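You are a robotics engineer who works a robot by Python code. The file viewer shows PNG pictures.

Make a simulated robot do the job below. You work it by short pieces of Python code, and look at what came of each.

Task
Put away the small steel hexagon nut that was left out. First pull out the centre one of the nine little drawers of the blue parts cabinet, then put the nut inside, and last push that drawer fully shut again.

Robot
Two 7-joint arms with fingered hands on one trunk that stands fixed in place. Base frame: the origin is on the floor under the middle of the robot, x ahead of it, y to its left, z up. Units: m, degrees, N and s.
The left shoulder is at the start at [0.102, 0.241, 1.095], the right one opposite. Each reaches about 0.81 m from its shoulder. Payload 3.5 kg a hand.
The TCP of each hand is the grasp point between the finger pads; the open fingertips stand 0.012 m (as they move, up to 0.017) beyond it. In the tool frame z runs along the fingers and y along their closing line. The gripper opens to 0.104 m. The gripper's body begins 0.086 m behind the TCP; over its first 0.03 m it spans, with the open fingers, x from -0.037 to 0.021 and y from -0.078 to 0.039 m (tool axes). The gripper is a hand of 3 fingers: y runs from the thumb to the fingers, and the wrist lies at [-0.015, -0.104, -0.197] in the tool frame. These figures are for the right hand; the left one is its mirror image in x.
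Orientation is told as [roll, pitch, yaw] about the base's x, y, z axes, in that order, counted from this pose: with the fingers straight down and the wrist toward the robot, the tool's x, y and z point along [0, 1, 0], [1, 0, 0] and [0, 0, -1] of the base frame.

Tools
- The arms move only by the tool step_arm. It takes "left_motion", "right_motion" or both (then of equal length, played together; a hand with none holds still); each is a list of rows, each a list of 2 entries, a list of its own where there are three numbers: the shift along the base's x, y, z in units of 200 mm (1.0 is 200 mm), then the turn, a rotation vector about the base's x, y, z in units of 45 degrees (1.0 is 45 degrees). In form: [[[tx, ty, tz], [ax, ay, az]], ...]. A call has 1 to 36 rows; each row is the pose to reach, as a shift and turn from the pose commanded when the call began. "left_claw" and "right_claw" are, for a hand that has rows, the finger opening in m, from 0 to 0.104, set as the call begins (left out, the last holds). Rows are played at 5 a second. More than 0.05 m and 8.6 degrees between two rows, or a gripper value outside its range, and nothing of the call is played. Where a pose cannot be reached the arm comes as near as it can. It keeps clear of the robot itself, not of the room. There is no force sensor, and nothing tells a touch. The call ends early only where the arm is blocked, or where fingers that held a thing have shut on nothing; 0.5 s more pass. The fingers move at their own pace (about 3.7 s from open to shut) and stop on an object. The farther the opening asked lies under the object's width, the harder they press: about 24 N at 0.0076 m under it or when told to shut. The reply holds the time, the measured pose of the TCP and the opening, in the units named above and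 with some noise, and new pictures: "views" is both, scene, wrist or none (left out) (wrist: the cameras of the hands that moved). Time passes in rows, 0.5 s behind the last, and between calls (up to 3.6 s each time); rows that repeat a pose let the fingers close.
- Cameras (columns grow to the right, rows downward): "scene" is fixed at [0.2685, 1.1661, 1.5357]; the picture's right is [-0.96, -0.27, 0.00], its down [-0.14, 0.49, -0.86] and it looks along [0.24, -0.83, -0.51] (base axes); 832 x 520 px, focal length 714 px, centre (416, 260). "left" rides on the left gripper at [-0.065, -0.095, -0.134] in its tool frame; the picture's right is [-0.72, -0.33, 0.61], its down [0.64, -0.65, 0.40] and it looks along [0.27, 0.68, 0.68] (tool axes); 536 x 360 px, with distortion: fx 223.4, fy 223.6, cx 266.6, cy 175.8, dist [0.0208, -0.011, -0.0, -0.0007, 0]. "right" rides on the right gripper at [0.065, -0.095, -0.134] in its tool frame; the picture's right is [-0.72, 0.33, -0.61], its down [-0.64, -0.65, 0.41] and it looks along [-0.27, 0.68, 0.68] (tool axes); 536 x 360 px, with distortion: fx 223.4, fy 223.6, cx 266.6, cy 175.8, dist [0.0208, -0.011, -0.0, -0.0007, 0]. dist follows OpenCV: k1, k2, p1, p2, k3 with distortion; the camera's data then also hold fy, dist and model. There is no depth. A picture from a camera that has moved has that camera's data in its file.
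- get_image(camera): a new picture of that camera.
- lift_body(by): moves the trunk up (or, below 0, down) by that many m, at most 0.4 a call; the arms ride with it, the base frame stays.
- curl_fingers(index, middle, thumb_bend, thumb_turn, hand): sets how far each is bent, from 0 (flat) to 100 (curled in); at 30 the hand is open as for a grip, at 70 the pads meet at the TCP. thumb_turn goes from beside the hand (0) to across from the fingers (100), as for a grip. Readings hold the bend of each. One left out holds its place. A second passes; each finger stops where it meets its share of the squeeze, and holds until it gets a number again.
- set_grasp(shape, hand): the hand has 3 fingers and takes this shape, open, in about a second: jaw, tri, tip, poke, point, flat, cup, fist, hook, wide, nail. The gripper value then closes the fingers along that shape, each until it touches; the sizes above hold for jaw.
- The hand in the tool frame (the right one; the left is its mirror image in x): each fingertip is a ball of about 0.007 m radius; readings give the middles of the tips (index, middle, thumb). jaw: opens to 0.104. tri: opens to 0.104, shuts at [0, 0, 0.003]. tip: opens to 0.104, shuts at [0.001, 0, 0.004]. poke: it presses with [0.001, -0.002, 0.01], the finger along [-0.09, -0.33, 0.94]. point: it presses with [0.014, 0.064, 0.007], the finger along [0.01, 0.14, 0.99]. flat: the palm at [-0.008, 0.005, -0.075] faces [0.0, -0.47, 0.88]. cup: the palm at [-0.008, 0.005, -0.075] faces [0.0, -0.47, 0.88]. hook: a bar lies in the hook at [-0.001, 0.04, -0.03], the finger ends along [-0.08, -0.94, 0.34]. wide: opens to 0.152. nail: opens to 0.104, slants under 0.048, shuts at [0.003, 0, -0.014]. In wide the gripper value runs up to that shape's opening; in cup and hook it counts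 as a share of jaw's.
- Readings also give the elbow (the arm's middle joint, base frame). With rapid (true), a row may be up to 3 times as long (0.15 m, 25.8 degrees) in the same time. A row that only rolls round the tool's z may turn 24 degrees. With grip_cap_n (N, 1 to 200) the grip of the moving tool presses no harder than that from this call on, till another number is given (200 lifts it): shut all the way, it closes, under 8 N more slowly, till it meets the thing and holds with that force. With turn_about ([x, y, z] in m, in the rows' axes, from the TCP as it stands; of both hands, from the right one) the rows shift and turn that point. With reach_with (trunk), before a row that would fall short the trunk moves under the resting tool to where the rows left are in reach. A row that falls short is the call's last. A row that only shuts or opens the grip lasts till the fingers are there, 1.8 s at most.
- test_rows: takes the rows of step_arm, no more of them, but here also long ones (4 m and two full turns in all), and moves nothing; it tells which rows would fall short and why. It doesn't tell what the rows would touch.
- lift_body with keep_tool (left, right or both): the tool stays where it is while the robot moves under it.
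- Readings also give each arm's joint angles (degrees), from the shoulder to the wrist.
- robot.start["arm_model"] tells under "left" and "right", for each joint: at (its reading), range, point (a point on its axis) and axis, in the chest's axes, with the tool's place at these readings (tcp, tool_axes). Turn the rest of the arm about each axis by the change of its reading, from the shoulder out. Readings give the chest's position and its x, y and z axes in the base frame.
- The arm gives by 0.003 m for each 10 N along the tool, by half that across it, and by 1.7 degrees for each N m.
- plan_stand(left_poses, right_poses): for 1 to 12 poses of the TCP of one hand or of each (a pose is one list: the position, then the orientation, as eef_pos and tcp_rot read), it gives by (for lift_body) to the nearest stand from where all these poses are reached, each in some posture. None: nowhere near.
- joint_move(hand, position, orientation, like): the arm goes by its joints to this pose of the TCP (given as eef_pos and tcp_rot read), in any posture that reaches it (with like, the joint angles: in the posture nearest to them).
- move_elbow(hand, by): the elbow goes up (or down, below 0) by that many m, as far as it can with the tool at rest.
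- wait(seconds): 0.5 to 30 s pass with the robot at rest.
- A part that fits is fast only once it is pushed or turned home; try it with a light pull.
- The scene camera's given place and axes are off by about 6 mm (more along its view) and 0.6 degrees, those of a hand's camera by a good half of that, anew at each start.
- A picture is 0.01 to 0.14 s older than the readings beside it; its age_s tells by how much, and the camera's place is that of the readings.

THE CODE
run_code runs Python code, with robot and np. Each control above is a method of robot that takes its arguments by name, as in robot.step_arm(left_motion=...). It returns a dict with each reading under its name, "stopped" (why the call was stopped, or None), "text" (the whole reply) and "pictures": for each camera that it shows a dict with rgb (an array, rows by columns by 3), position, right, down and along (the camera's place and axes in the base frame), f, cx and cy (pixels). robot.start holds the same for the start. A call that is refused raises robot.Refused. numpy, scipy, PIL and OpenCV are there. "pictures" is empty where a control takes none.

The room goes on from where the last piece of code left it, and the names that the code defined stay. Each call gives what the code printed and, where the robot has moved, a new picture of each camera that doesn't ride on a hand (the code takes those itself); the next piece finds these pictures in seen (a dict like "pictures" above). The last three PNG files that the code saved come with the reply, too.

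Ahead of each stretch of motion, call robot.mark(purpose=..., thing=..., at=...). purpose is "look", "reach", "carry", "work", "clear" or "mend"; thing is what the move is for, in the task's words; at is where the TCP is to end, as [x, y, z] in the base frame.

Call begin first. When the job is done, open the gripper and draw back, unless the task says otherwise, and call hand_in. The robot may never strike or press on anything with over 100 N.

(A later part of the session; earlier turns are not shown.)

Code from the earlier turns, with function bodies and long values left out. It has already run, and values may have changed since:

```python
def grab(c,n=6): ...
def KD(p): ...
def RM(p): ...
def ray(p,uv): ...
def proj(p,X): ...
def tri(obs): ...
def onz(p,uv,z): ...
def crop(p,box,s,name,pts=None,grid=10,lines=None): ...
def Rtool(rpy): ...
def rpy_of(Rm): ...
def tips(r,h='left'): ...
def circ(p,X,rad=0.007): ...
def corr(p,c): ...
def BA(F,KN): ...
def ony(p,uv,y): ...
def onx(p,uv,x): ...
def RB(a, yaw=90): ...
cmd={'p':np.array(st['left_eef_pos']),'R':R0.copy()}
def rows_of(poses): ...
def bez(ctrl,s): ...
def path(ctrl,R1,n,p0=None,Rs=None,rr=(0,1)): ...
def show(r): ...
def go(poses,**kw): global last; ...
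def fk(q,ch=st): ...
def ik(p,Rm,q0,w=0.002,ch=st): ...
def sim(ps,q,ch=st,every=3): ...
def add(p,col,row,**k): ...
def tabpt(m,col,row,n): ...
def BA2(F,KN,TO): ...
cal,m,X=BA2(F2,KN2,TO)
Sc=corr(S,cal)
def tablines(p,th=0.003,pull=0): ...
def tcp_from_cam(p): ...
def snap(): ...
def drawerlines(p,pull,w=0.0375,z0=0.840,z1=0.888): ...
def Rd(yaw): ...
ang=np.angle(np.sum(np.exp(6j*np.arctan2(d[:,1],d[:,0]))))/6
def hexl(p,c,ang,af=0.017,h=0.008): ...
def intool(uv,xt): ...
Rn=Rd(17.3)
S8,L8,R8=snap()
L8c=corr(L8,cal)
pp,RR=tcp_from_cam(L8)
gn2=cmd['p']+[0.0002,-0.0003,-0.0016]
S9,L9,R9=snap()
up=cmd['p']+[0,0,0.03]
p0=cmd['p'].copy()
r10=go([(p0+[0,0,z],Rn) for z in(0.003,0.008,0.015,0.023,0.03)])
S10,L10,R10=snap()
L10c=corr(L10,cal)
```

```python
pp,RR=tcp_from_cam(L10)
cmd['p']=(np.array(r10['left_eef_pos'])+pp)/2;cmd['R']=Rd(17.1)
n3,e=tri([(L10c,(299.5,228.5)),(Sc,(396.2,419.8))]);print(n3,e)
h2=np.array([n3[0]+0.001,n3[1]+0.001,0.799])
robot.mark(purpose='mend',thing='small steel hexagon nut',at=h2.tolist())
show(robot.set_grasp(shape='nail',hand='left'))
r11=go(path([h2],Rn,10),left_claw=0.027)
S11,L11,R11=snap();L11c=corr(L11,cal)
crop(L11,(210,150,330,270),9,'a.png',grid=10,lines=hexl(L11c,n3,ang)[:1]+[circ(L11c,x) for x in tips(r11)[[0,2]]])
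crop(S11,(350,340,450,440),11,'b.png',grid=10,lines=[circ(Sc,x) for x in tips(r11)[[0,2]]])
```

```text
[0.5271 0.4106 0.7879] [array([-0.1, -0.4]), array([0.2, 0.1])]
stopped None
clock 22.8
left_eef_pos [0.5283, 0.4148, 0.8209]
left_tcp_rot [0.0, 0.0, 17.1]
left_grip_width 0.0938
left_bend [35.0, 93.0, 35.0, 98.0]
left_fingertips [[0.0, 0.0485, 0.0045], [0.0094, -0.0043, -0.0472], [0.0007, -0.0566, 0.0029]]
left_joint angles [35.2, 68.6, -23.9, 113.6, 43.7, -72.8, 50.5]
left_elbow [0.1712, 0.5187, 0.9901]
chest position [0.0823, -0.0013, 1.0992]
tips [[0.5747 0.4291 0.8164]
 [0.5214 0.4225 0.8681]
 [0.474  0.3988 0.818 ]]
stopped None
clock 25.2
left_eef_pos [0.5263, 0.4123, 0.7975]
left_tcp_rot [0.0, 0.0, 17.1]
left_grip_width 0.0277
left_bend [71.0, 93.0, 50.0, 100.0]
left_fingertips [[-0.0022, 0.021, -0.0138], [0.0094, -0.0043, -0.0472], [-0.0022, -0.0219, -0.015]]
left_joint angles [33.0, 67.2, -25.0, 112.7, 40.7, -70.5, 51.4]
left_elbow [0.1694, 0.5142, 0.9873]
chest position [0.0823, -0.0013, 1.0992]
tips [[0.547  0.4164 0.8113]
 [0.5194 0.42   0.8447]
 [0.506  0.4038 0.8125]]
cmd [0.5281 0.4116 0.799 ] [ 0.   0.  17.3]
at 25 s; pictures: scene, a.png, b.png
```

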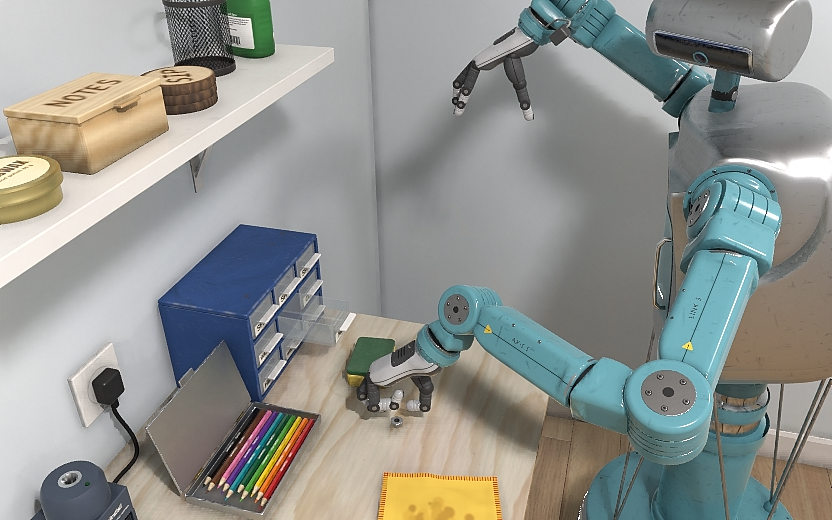

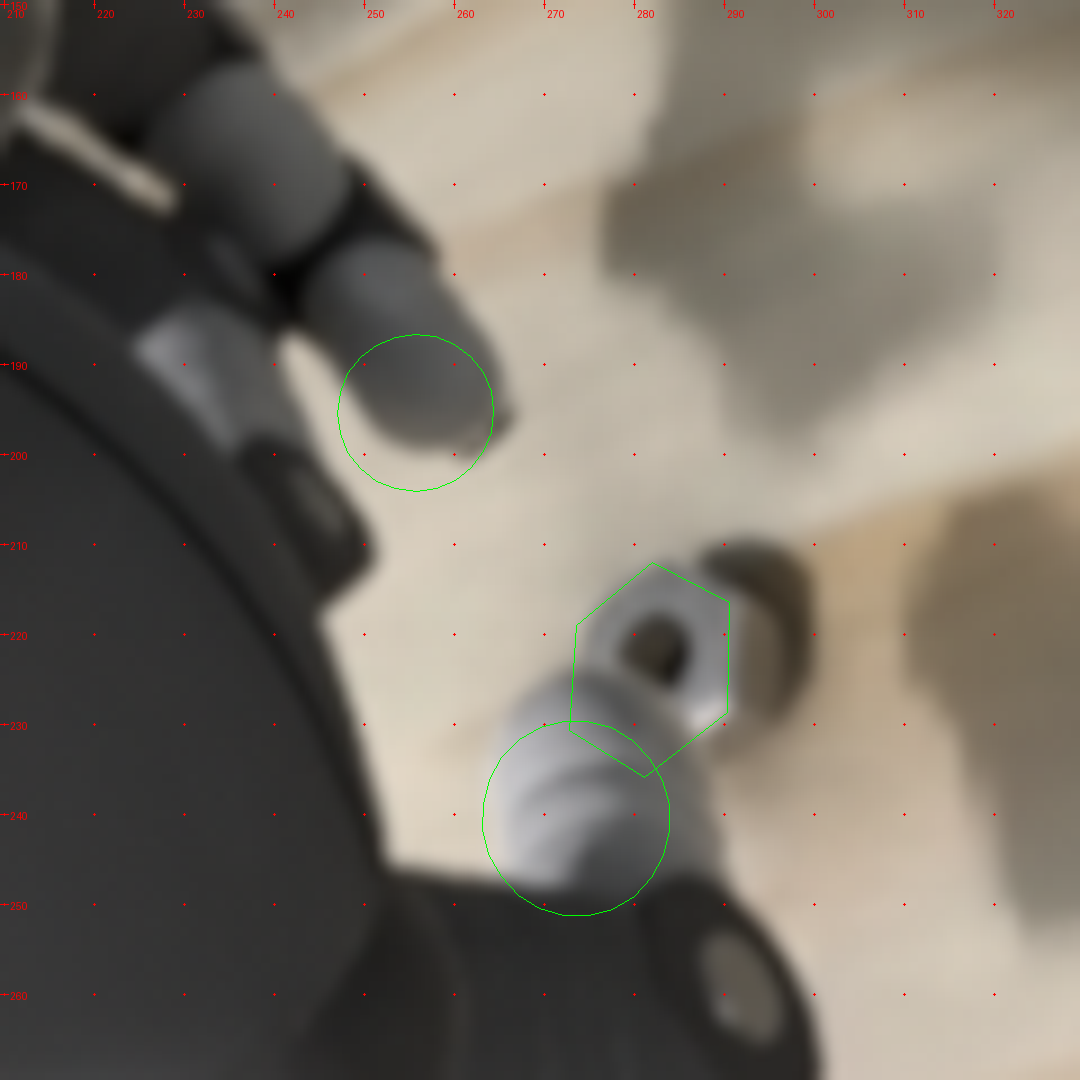

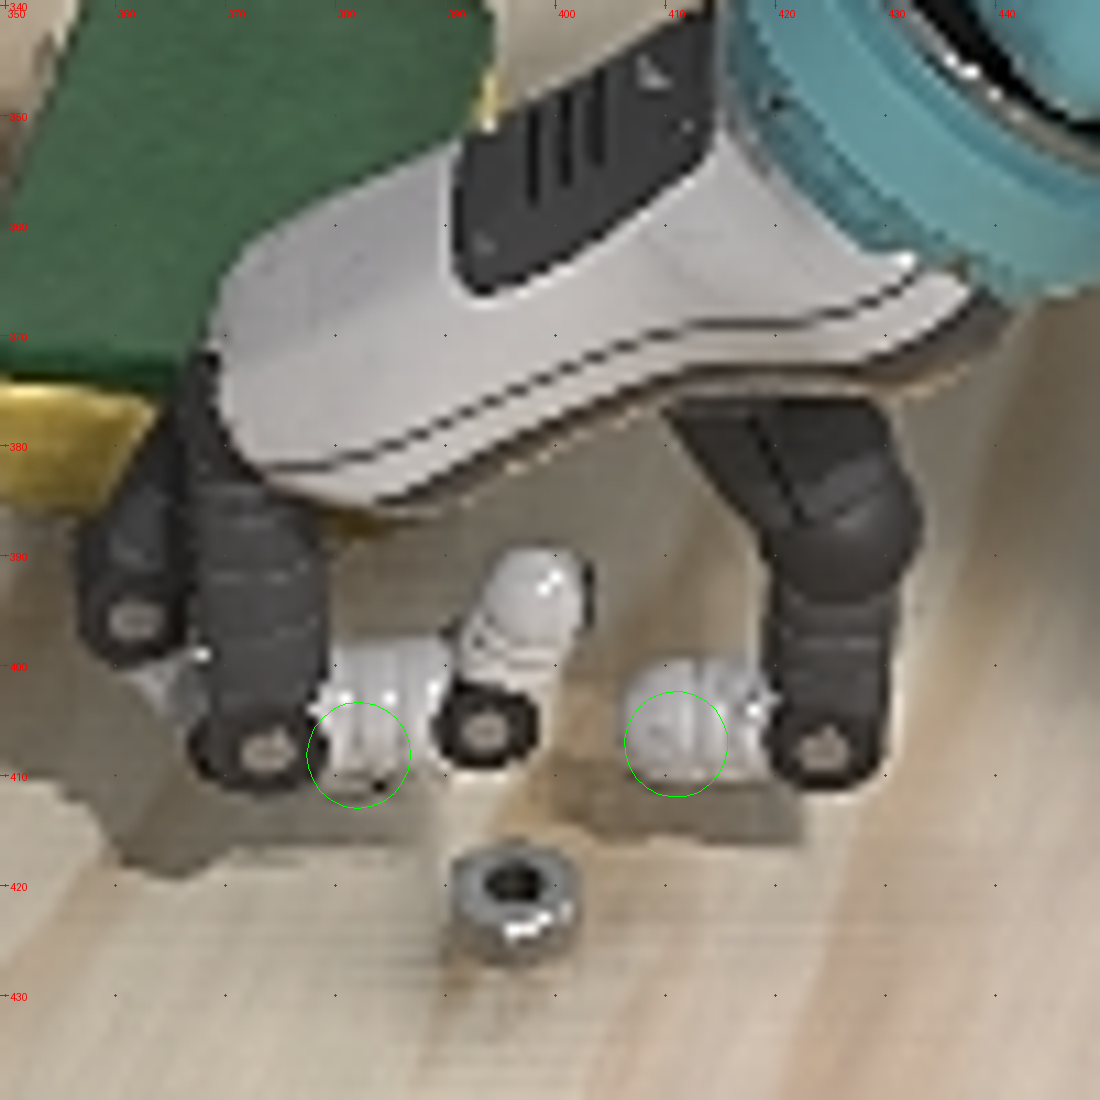

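```python
pp,RR=tcp_from_cam(L11);print(pp,rpy_of(RR))
th,e=tri([(L11c,(274.3,234.5)),(Sc,(410.6,404.8))]);print(th,e,RR.T@(th-pp))
n4,e=tri([(L11c,(282.3,222)),(Sc,(396.2,419.8))]);print(n4,e,RR.T@(n4-pp))
def intool_cam(p,uv,axis,val,T,Rt):
    o,d=ray(p,uv);o=Rt.T@(o-T);d=Rt.T@d;return o+d*(val-o[axis])/d[axis]
for xt in(0,-.002,-.004): print(intool_cam(L11c,(256.3,191.3),0,xt,pp,RR))
V=np.array([onz(L10c,uv,n3[2]) for uv in [(300,218.3),(308.7,222.5),(308.5,234),(299.5,240.3),(291.3,235.5),(291.7,224)]])
d=V-V.mean(0);print(np.degrees(np.arctan2(d[:,1],d[:,0]))%60)
```

```text
[0.5293 0.4104 0.7983] [-0.0306  0.0658 17.0372]
[0.508  0.401  0.8146] [array([0.3, 1. ]), array([-0.4, -0.2])] [-0.0028 -0.0231 -0.0163]
[0.528  0.4099 0.7875] [array([0.1, 0.4]), array([-0.2, -0.1])] [-0.0002 -0.0014  0.0109]
[ 0.      0.0244 -0.0101]
[-0.002   0.0206 -0.014 ]
[-0.004   0.0169 -0.018 ]
[46.1646 45.6771 46.3068 45.565  47.0558 44.9173]
at 25 s; pictures: none, as the robot has not moved
```

```python
for i in range(4):
    p=robot.get_image(camera='left')['pictures']['left'];print(tcp_from_cam(p)[0])
S12,L12,R12=snap();L12c=corr(L12,cal)
pp,RR=tcp_from_cam(L12);print(pp,rpy_of(RR))
tp=pp+np.array(r11['left_fingertips'])@RR.T
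crop(L12,(230,165,310,255),12,'a.png',grid=10,lines=hexl(L12c,n3,ang)[:1]+[circ(L12c,x) for x in tp[[0,2]]])
crop(S12,(350,380,440,440),12,'b.png',grid=10,lines=[circ(Sc,x) for x in tp[[0,2]]])
```

```text
[0.5293 0.4104 0.7983]
[0.5293 0.4104 0.7983]
[0.5293 0.4104 0.7983]
[0.5293 0.4104 0.7983]
[0.5293 0.4104 0.7983] [-0.0306  0.0658 17.0372]
at 25 s; pictures: a.png, b.png
```

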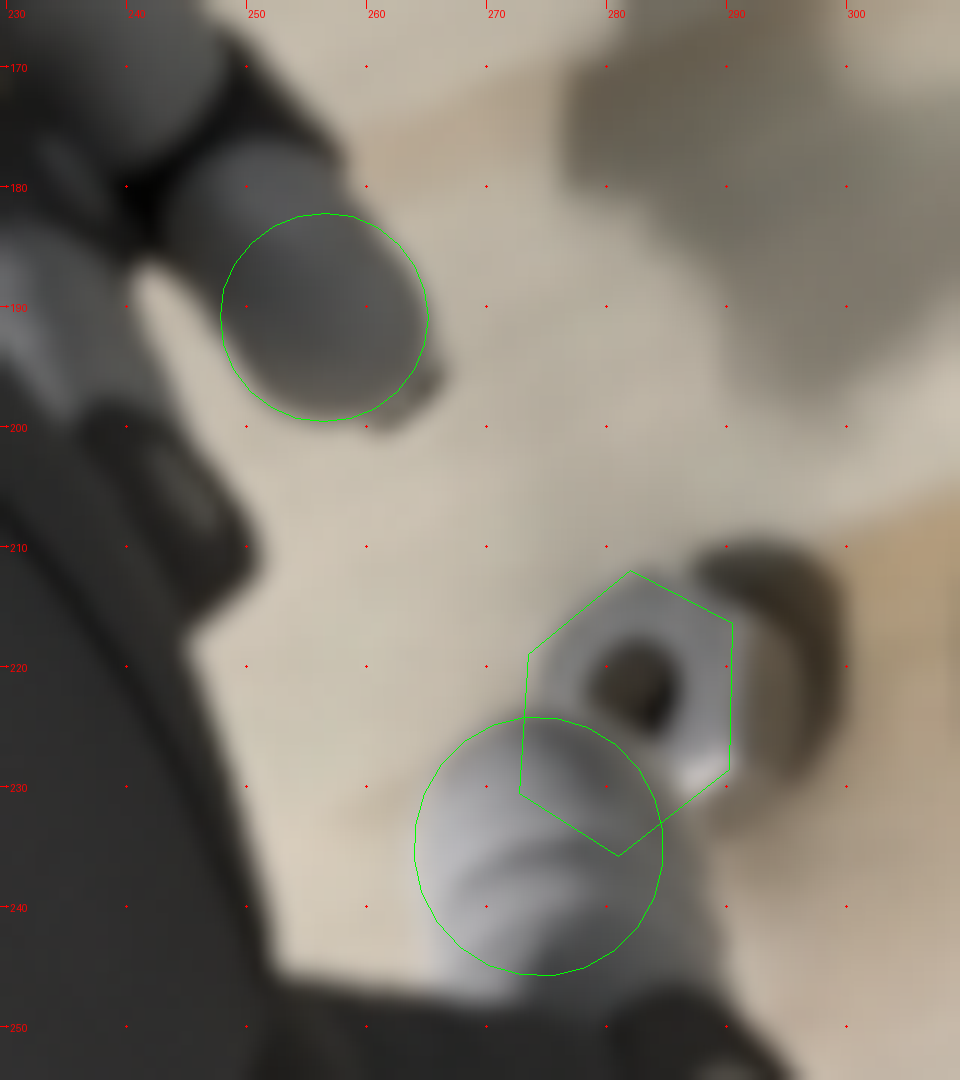

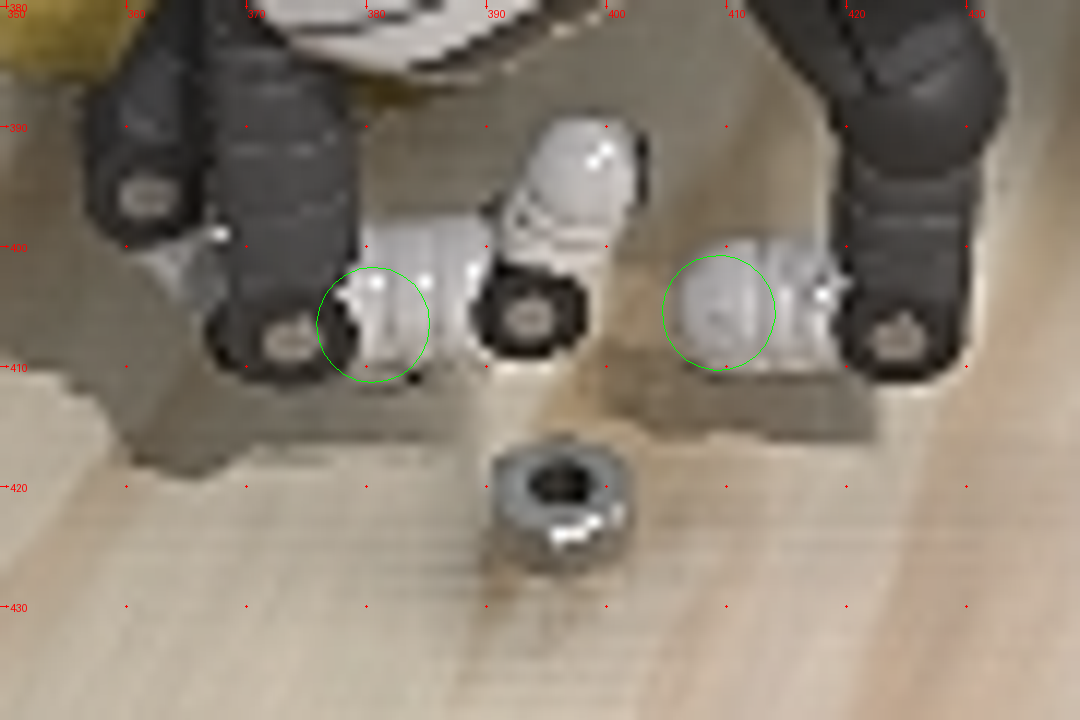

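```python
g5=np.array([0.5282,0.4124,0.7738]);Rn=Rd(16.5)
robot.mark(purpose='mend',thing='small steel hexagon nut',at=g5.tolist())
r13=go(path([g5],Rn,5))
S13,L13,R13=snap();L13c=corr(L13,cal)
pp,RR=tcp_from_cam(L13);print(pp,rpy_of(RR))
tp=pp+np.array(r13['left_fingertips'])@RR.T
crop(L13,(220,165,310,255),12,'a.png',grid=10,lines=hexl(L13c,n3,ang)[:1])
crop(S13,(350,380,440,440),12,'b.png',grid=10)
```

```text
stopped None
clock 26.5
left_eef_pos [0.5274, 0.4117, 0.7735]
left_tcp_rot [0.1, 0.1, 16.6]
left_grip_width 0.0275
left_bend [71.0, 93.0, 50.0, 100.0]
left_fingertips [[-0.0022, 0.021, -0.0138], [0.0094, -0.0043, -0.0472], [-0.0027, -0.0203, -0.0154]]
left_joint angles [31.0, 65.6, -26.1, 110.5, 38.1, -67.1, 51.1]
left_elbow [0.1685, 0.5124, 0.9721]
chest position [0.0823, -0.0013, 1.0992]
tips [[0.5482 0.4156 0.7873]
 [0.5207 0.4194 0.8207]
 [0.5088 0.4033 0.7889]]
cmd [0.5282 0.4124 0.7738] [ 0.   0.  16.5]
[0.53   0.4133 0.7735] [ 0.1255  0.1577 16.5491]
at 27 s; pictures: scene, a.png, b.png
```

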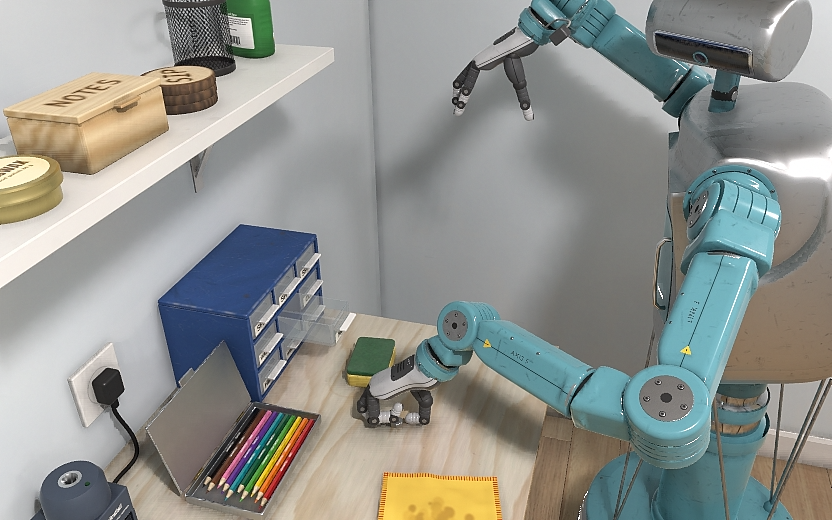

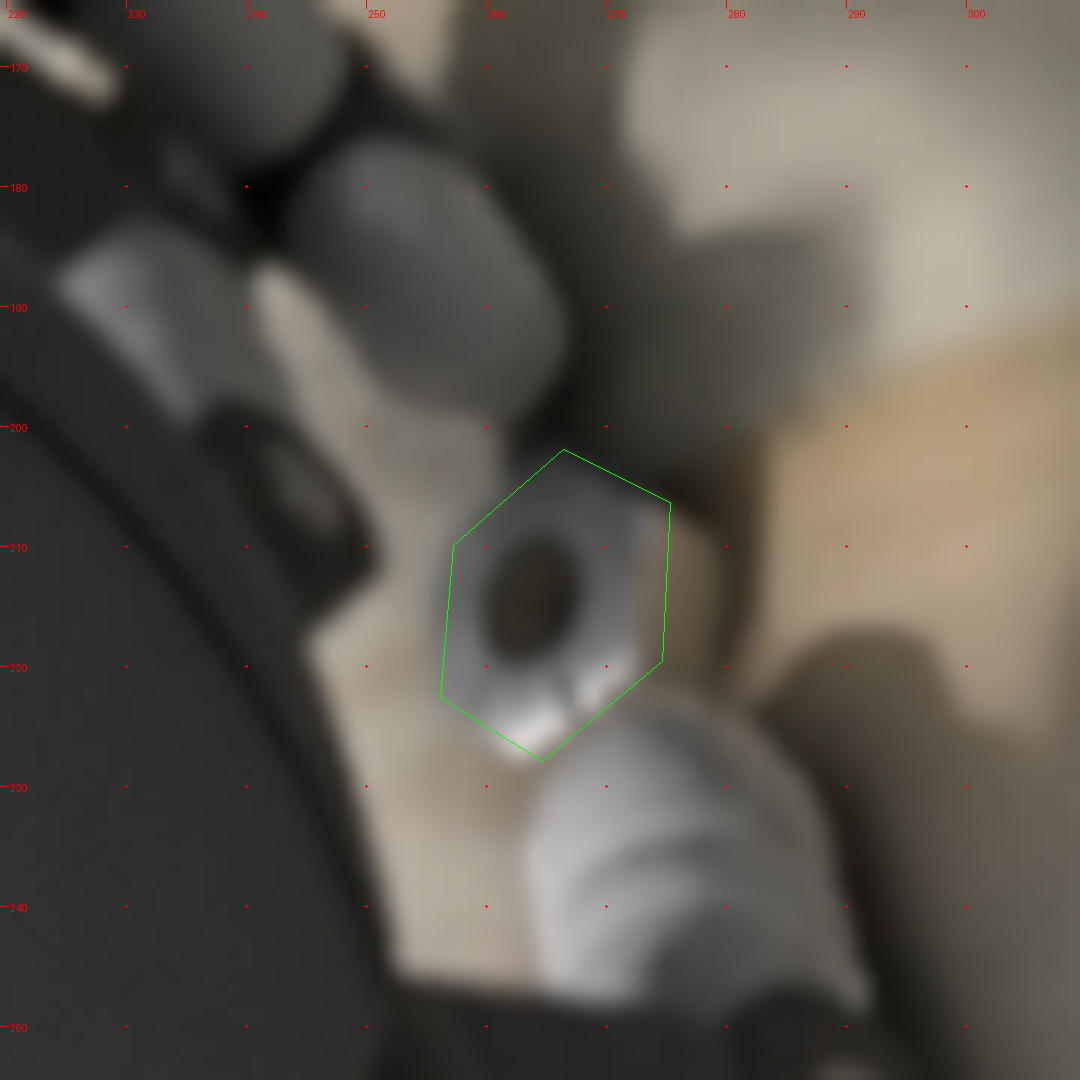

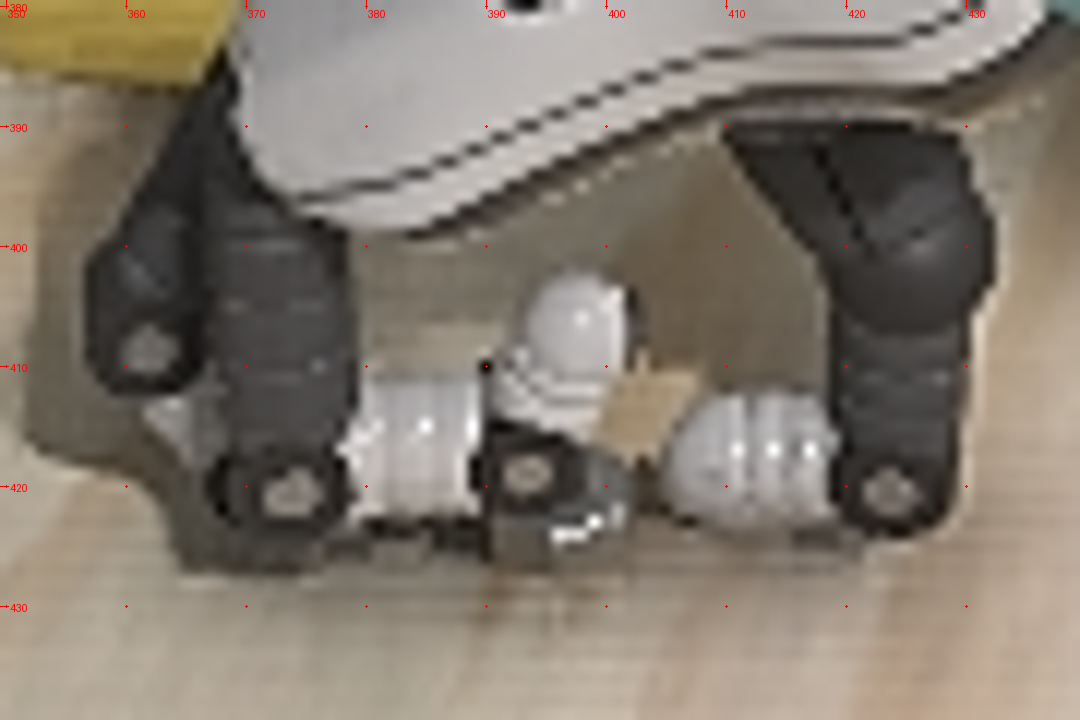

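```python
g6=cmd['p']+[0,0,-0.0008]
robot.mark(purpose='mend',thing='small steel hexagon nut',at=g6.tolist())
r14=go([(g6,Rn)]*4,left_claw=0.0,grip_cap_n=5)
S14,L14,R14=snap()
crop(L14,(220,165,310,255),12,'a.png',grid=10)
crop(S14,(350,380,440,440),12,'b.png',grid=10)
```

```text
stopped None
clock 28.4
left_eef_pos [0.5275, 0.4127, 0.7727]
left_tcp_rot [0.1, 0.0, 16.6]
left_grip_width 0.0114
left_bend [74.0, 98.0, 50.0, 100.0]
left_fingertips [[-0.0023, 0.0118, -0.0145], [0.0089, -0.0038, -0.0553], [-0.0031, -0.0151, -0.015]]
left_joint angles [30.7, 65.8, -26.0, 110.7, 38.0, -67.0, 51.4]
left_elbow [0.1692, 0.5111, 0.9736]
chest position [0.0822, -0.0013, 1.0993]
tips [[0.5395 0.4138 0.7872]
 [0.5213 0.4201 0.828 ]
 [0.5139 0.4054 0.7877]]
cmd [0.5282 0.4124 0.773 ] [ 0.   0.  16.5]
at 28 s; pictures: scene, a.png, b.png
```

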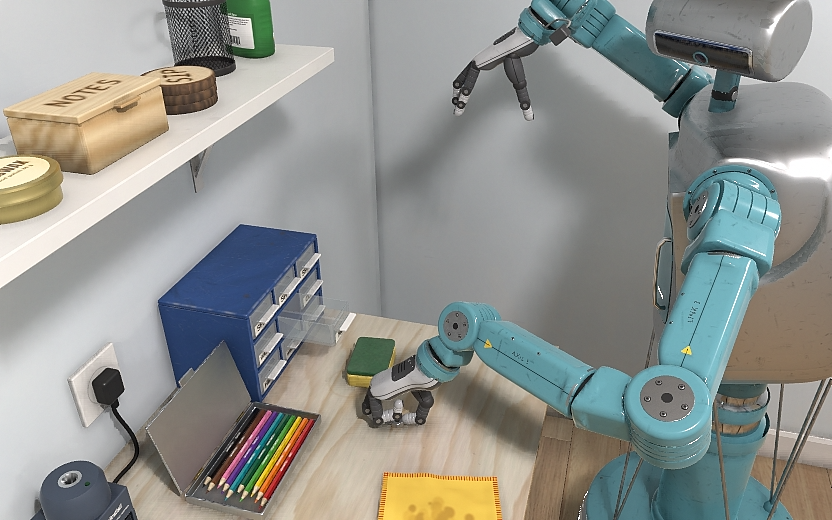

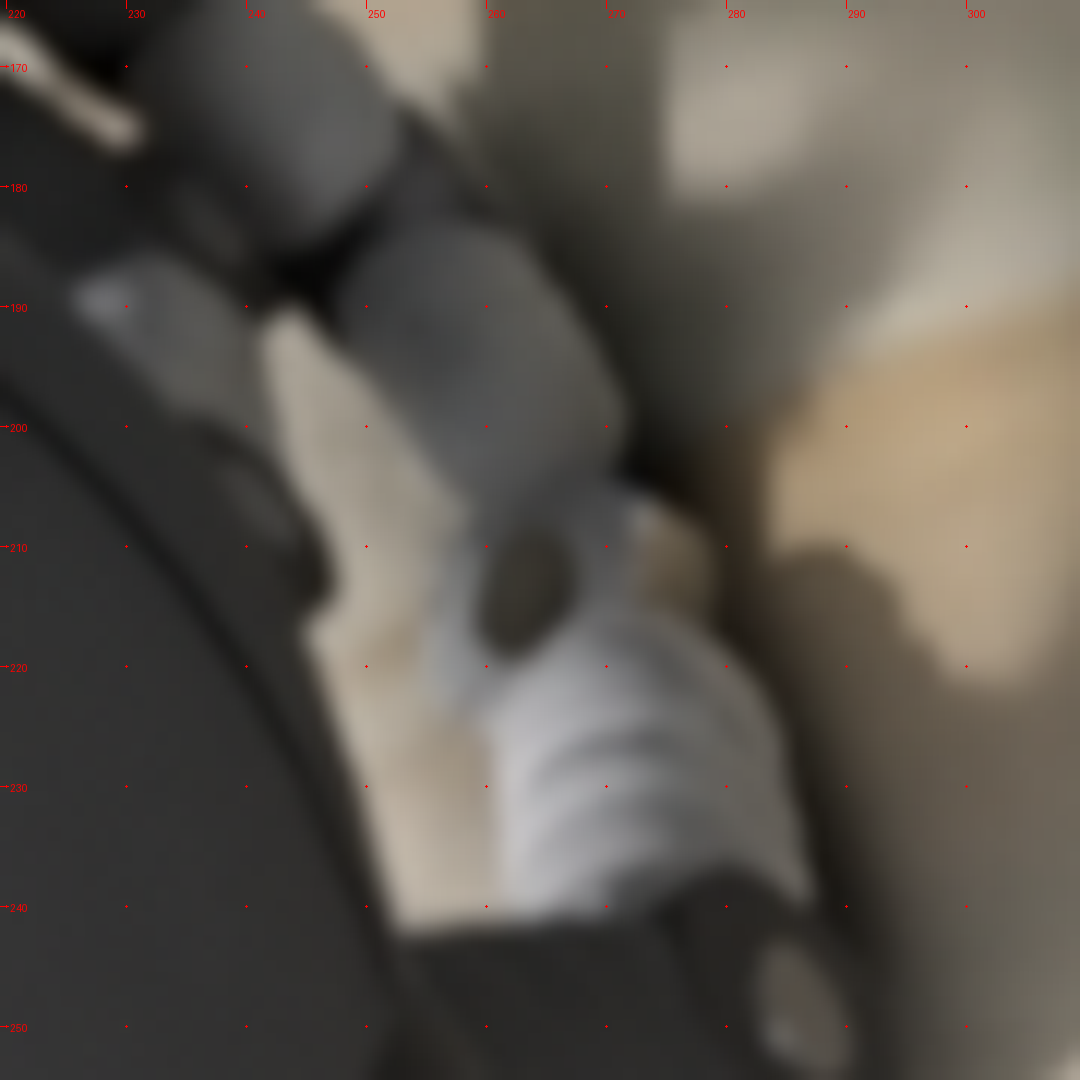

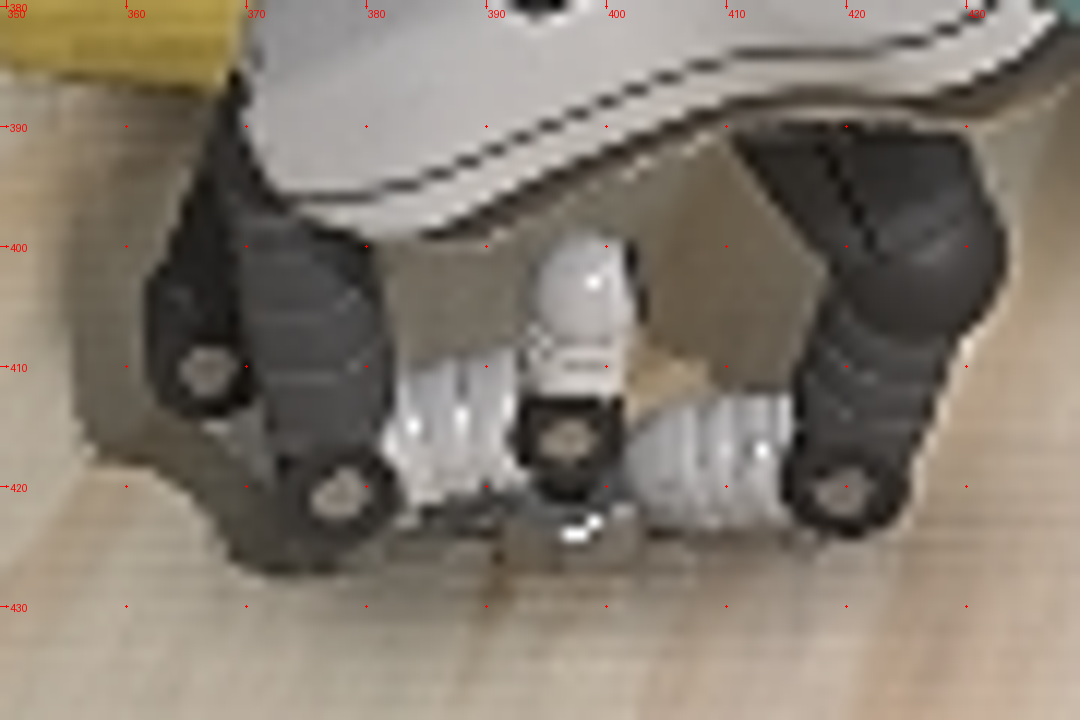

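```python
p0=cmd['p'].copy();up=p0+[0,0,0.044]
robot.mark(purpose='carry',thing='small steel hexagon nut',at=up.tolist())
r15=go([(p0+[0,0,z],Rn) for z in(0.004,0.012,0.02,0.028,0.036,0.044)])
S15,L15,R15=snap();L15c=corr(L15,cal)
crop(L15,(220,165,310,255),12,'a.png',grid=10)
crop(S15,(350,350,450,440),12,'b.png',grid=10)
print(tcp_from_cam(L15)[0])
```

```text
stopped None
clock 30.0
left_eef_pos [0.5268, 0.4133, 0.8186]
left_tcp_rot [0.2, 0.0, 16.6]
left_grip_width 0.0114
left_bend [74.0, 99.0, 50.0, 100.0]
left_fingertips [[-0.003, 0.0122, -0.0126], [0.0085, -0.0023, -0.0567], [-0.0018, -0.0149, -0.0151]]
left_joint angles [34.7, 68.0, -23.8, 113.4, 43.2, -72.3, 49.9]
left_elbow [0.1698, 0.5182, 0.9891]
chest position [0.0822, -0.0013, 1.0993]
tips [[0.5394 0.4139 0.8312]
 [0.5222 0.4206 0.8753]
 [0.5131 0.4073 0.8337]]
cmd [0.5282 0.4124 0.817 ] [ 0.   0.  16.5]
[0.5292 0.4127 0.8181]
at 30 s; pictures: scene, a.png, b.png
```

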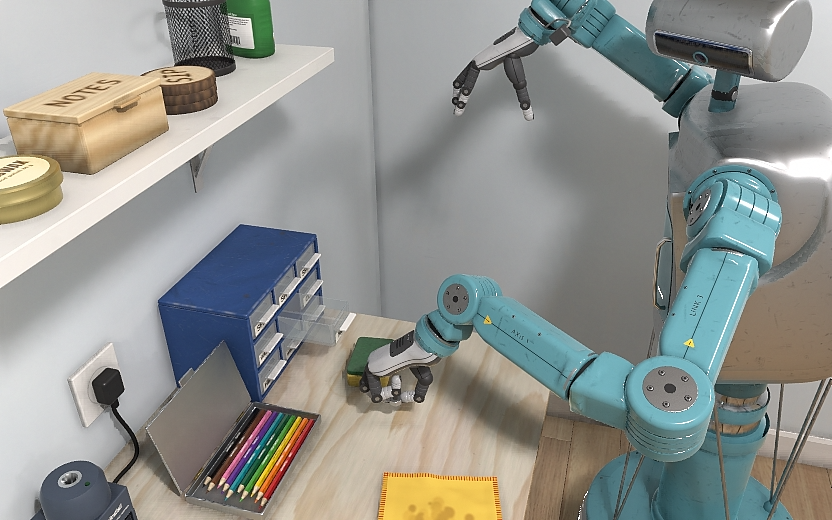

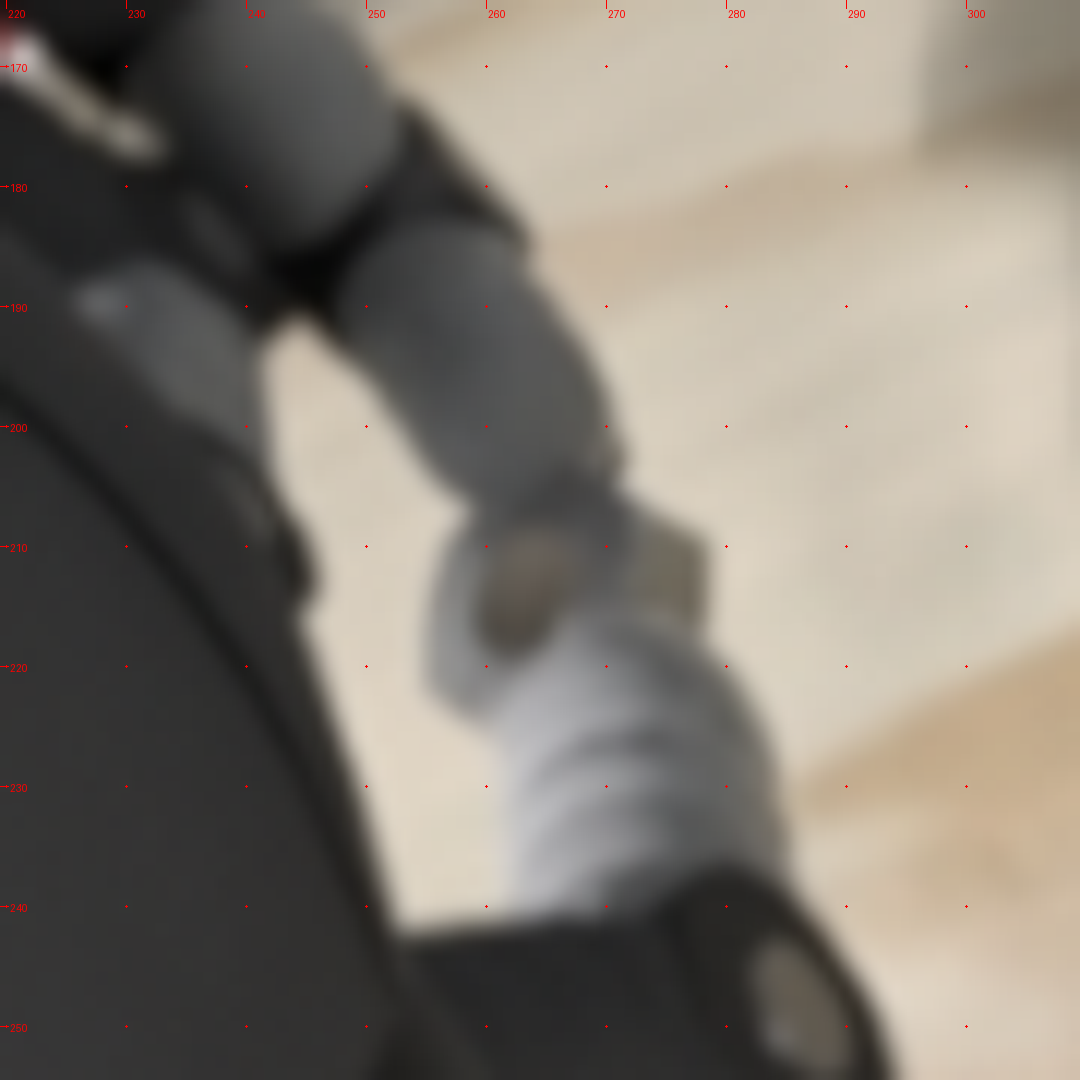

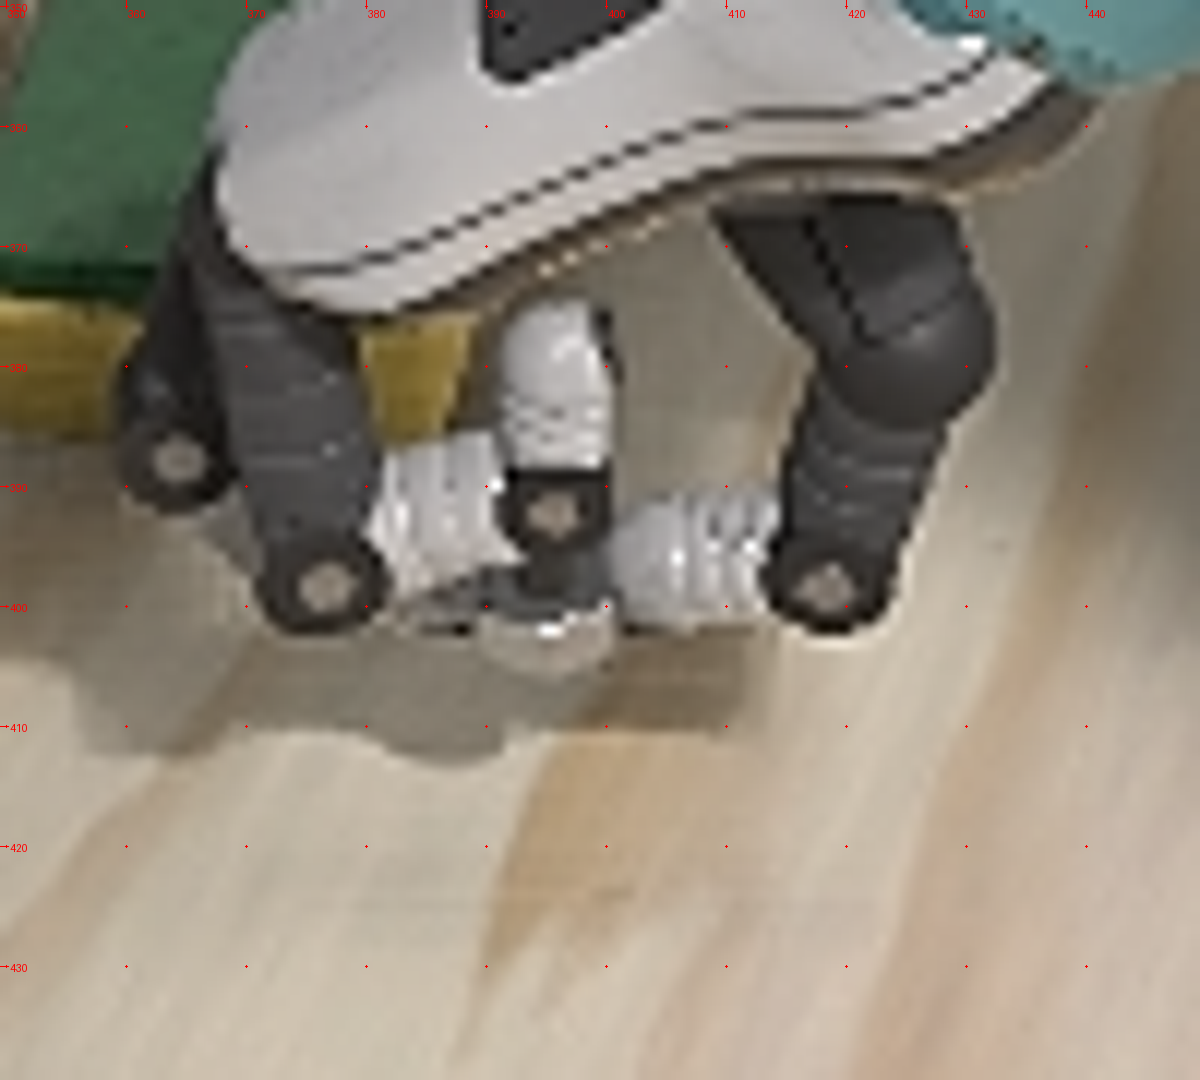

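```python
def prof(Lx,items):
    T,Rt=tcp_from_cam(Lx);T=T-[0.001,0,0]
    return {n:intool_cam(Sc,uv,0,xt,T,Rt)-[dx,0,0] for n,uv,xt,dx in items}
cl=prof(L15,[('iP',(364.2,387.8),-.002,.008),('tI',(418.5,398.2),.005,.008),('tM',(425,378.3),-.008,0),('mP',(376.6,398.2),.019,.008),('mD',(395.7,392),.016,.007),('tB',(418,364),-.012,0)])
op=prof(L13,[('iP',(361.8,408.3),-.002,.008),('tI',(423.6,420.5),.005,.008),('tM',(425,400),-.008,0),('mP',(374,420.5),.019,.008),('mD',(393.4,418.8),.016,.007),('tB',(419,386.5),-.012,0)])
for k in cl: print(k,cl[k],op[k])
cl.update(iT=np.array([-.003,.012,-.0135]),tT=np.array([-.0025,-.015,-.015]),iD=np.array([-.005,.029,-.019]))
op.update(iT=np.array([-.0022,.021,-.014]),tT=np.array([-.0025,-.021,-.015]),iD=np.array([-.005,.037,-.020]))
def spheres(h):
    iM=np.array([-.013,.023,-.085]);mM=np.array([.013,.031,-.081]);out=[]
    for a,b,ra,rb in[(h['iT'],h['iD'],.0075,.008),(h['iD'],h['iP'],.008,.009),(h['iP'],iM,.009,.011),(h['tT'],h['tI'],.008,.0095),(h['tI'],h['tM'],.0095,.012),(h['tM'],h['tB'],.012,.015),(h['mD'],h['mP'],.008,.009),(h['mP'],mM,.009,.011)]:
        for t in np.linspace(0,1,8): out.append(np.r_[a+(b-a)*t,ra+(rb-ra)*t])
    return np.array(out)
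SP=np.vstack([spheres(cl),spheres(op)])
boxes=np.array([[.650,.262,.84,.659,.338,.887],[.650,.262,.84,.75,.267,.886],[.650,.333,.84,.75,.338,.886],[.65,.262,.838,.75,.338,.844],
 [.742,.17,.893,.9,.43,.95],[.748,.17,.888,.9,.43,.893],[.742,.338,.78,.9,.43,.95],[.742,.17,.78,.9,.262,.95],[.639,.276,.867,.651,.324,.871]]+
 [[.7315,.3+c*.082-.0235,.8675+r*.054,.743,.3+c*.082+.0235,.8705+r*.054] for c in(-1,0,1) for r in(0,1) if (c,r)!=(0,0)])
def clear(p,Rm,SP=SP,boxes=boxes):
    C=p+SP[:,:3]@Rm.T
    d=np.maximum(boxes[None,:,:3]-C[:,None],C[:,None]-boxes[None,:,3:])
    sd=np.linalg.norm(np.maximum(d,0),axis=2)+np.minimum(d.max(2),0)
    return (sd-SP[:,3:4]).min()
from scipy.optimize import differential_evolution
nt=np.array([-.002,-.0015,-.011])
for lim in(1,15,35):
  for ylo,yhi in[(0,90),(-90,0)]:
    def cost(x):
        Rm=Rtool(x[3:]);p=x[:3]-Rm@nt
        c=min(clear(p+np.array([-0.15*dz,0,dz]),Rm) for dz in(0,.008,.016,.03))
        return x[2]+30*max(0,0.003-c)+2e-5*np.abs(x[3:5]).sum()
    s=differential_evolution(cost,[(.675,.725),(.283,.317),(.848,.91),(-lim,lim),(-lim,lim),(ylo,yhi)],seed=1,maxiter=120,popsize=12,tol=1e-5,polish=False)
    Rm=Rtool(s.x[3:]);print(lim,s.x,clear(s.x[:3]-Rm@nt,Rm))
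```

```text
iP [-0.01    0.0439 -0.0326] [-0.01    0.0482 -0.038 ]
tI [-0.003  -0.0352 -0.0179] [-0.003  -0.0435 -0.0192]
tM [-0.008  -0.045  -0.0443] [-0.008  -0.0458 -0.0477]
mP [ 0.011   0.0249 -0.031 ] [ 0.011   0.0292 -0.0332]
mD [ 0.009  -0.0027 -0.0396] [ 0.009   0.0009 -0.0333]
tB [-0.012  -0.035  -0.0677] [-0.012  -0.0371 -0.0704]
1 [ 0.6894  0.3033  0.8893 -0.8087  0.9083 52.2963] 0.003017224034771419
1 [  0.6892   0.2992   0.8896  -0.0203   0.9577 -54.0007] 0.003002076474758846
15 [ 0.683   0.2897  0.8844 -9.0328 14.6018 46.5533] 0.0030286705454556397
15 [  0.6822   0.3128   0.8866   3.5499  11.9566 -46.1578] 0.003011399289874891
35 [ 0.6778  0.2846  0.8838 -8.5287 24.5699 43.8179] 0.003037058496019516
35 [  0.6838   0.3135   0.8866   8.0912  11.9376 -43.2573] 0.003003277340776052
at 30 s; pictures: none, as the robot has not moved
```

```python
mid={k:cl[k]+0.72*(op[k]-cl[k]) for k in cl}
SP2=np.vstack([spheres(cl),spheres(mid)])
sols=[]
for lim,seed in[(15,1),(25,2),(45,3)]:
    def cost(x):
        Rm=Rtool(x[3:]);p=x[:3]-Rm@nt
        c=min(clear(p+np.array([-0.3*dz,0,dz]),Rm,SP2) for dz in(0,.008,.016,.03))
        return x[2]+30*max(0,0.002-c)+2e-5*np.abs(x[3:5]).sum()
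    s=differential_evolution(cost,[(.678,.725),(.287,.313),(.848,.91),(-lim,lim),(-lim,lim),(10,80)],seed=seed,maxiter=200,popsize=14,tol=1e-5,polish=False)
    Rm=Rtool(s.x[3:]);print(lim,s.x,clear(s.x[:3]-Rm@nt,Rm,SP2));sols.append(s.x)
x=sols[0];Rp=Rtool(x[3:]);pl=x[:3]-Rp@nt;ab=pl+[-0.005,0,0.018]
psD=path([[0.53,0.41,0.92],[0.60,0.35,0.95],ab+[-0.02,0.005,0.03],ab],Rp,15)
print([round(clear(p,Rm,spheres(cl))*1000) for p,Rm in psD])
print(robot.test_rows(left_motion=rows_of(psD+[(pl,Rp)]))['text'])
_=sim(psD,r15['left_joint angles'])
```

```text
15 [ 0.6833  0.291   0.8827 -5.6701 14.9277 47.0356] 0.0020033401476466286
25 [ 0.6804  0.287   0.8815 -6.8009 21.1561 45.0404] 0.0020187418657066462
45 [ 0.6802  0.287   0.8815 -6.7054 21.465  44.8734] 0.002017483041401978
[100, 98, 94, 88, 81, 73, 61, 50, 41, 35, 29, 18, 12, 9, 7]
every row is in reach
left fingertips at the last pose, as now bent (base frame): [[0.692, 0.3, 0.881], [0.678, 0.309, 0.926], [0.674, 0.282, 0.89]]
0 [0.529 0.412 0.828] [ 36.  68. -23. 114.  44. -74.  50.] 0.0 elb [0.17 0.51 0.99] wr [0.43 0.4  1.03]
3 [0.543 0.399 0.882] [ 50.  62. -25. 112.  47. -89.  51.] 0.0 elb [0.21 0.5  0.99] wr [0.45 0.38 1.08]
6 [0.588 0.36  0.921] [  67.   48.  -31.  100.   42. -103.   55.] 0.0 elb [0.29 0.45 0.99] wr [0.5  0.34 1.13]
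9 [0.64  0.315 0.918] [  76.   35.  -37.   84.   36. -105.   61.] 0.0 elb [0.34 0.4  1.  ] wr [0.57 0.3  1.13]
12 [0.67  0.293 0.898] [  79.   28.  -39.   70.   33. -102.   65.] 0.0 elb [0.36 0.36 1.  ] wr [0.61 0.28 1.11]
14 [0.677 0.291 0.889] [  80.   26.  -39.   67.   32. -101.   66.] 0.0 elb [0.37 0.35 1.01] wr [0.62 0.28 1.1 ]
at 30 s; pictures: scene
```

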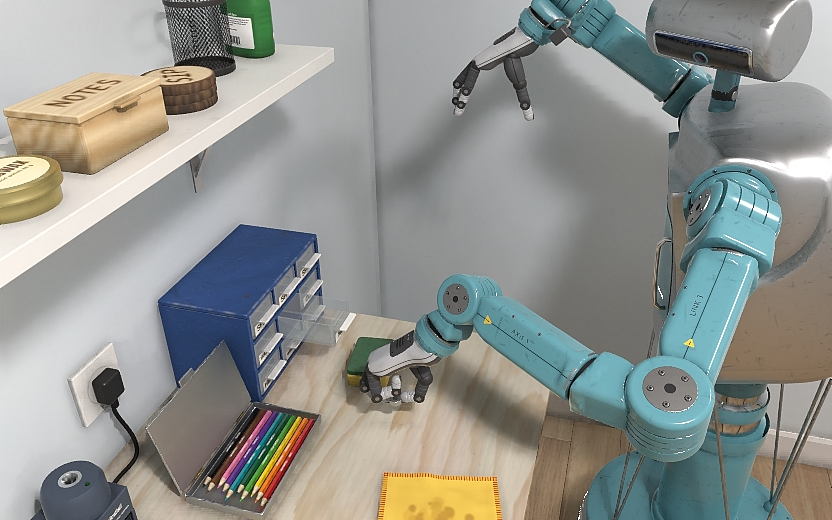

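```python
for c in([-.021,.039,-.086],[.028,.039,-.086],[-.021,.02,-.116],[-.065,-.095,-.134]): print(pl+Rp@np.array(c))
pl2=pl+[0,0,0.0015]
psD=path([[0.53,0.41,0.92],[0.60,0.35,0.955],pl2+[-0.012,0.003,0.06],pl2],Rp,18)
cs=[round(clear(p,Rm,spheres(cl))*1000) for p,Rm in psD];print(cs)
if min(cs)>=2:
    robot.mark(purpose='carry',thing='small steel hexagon nut',at=pl2.tolist())
    r16=go(psD)
    S16,L16,R16=snap();L16c=corr(L16,cal)
    def rim(p,z=0.886): return [proj(p,np.array([[.745,.333,z],[.659,.333,z],[.659,.267,z],[.745,.267,z]]))]
    crop(L16,(170,90,410,320),5,'a.png',grid=0,lines=rim(L16c)+rim(L16c,.844))
    crop(S16,(265,245,375,365),10,'b.png',grid=0,lines=rim(Sc))
    crop(R16,(0,0,268,180),4,'c.png',grid=0)
```

```text
[0.7318 0.3262 0.9461]
[0.6953 0.3585 0.9415]
[0.7224 0.3204 0.9799]
[0.6813 0.2146 1.031 ]
[100, 99, 96, 92, 87, 81, 75, 66, 57, 49, 43, 37, 25, 14, 8, 5, 4, 3]
stopped None
clock 34.0
left_eef_pos [0.6811, 0.2895, 0.8738]
left_tcp_rot [-5.5, 15.0, 47.0]
left_grip_width 0.0114
left_bend [74.0, 99.0, 50.0, 100.0]
left_fingertips [[-0.003, 0.0122, -0.0126], [0.0085, -0.0023, -0.0567], [-0.0018, -0.0149, -0.0151]]
left_joint angles [78.6, 24.6, -37.9, 64.7, 30.2, -99.5, 65.0]
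left_elbow [0.3702, 0.3491, 0.9972]
chest position [0.0824, -0.0014, 1.0992]
tips [[0.6927 0.2993 0.883 ]
 [0.6792 0.3079 0.9281]
 [0.6742 0.2816 0.8923]]
cmd [0.6817 0.2905 0.873 ] [-5.6701 14.9277 47.0356]
at 34 s; pictures: scene, a.png, b.png, c.png
```

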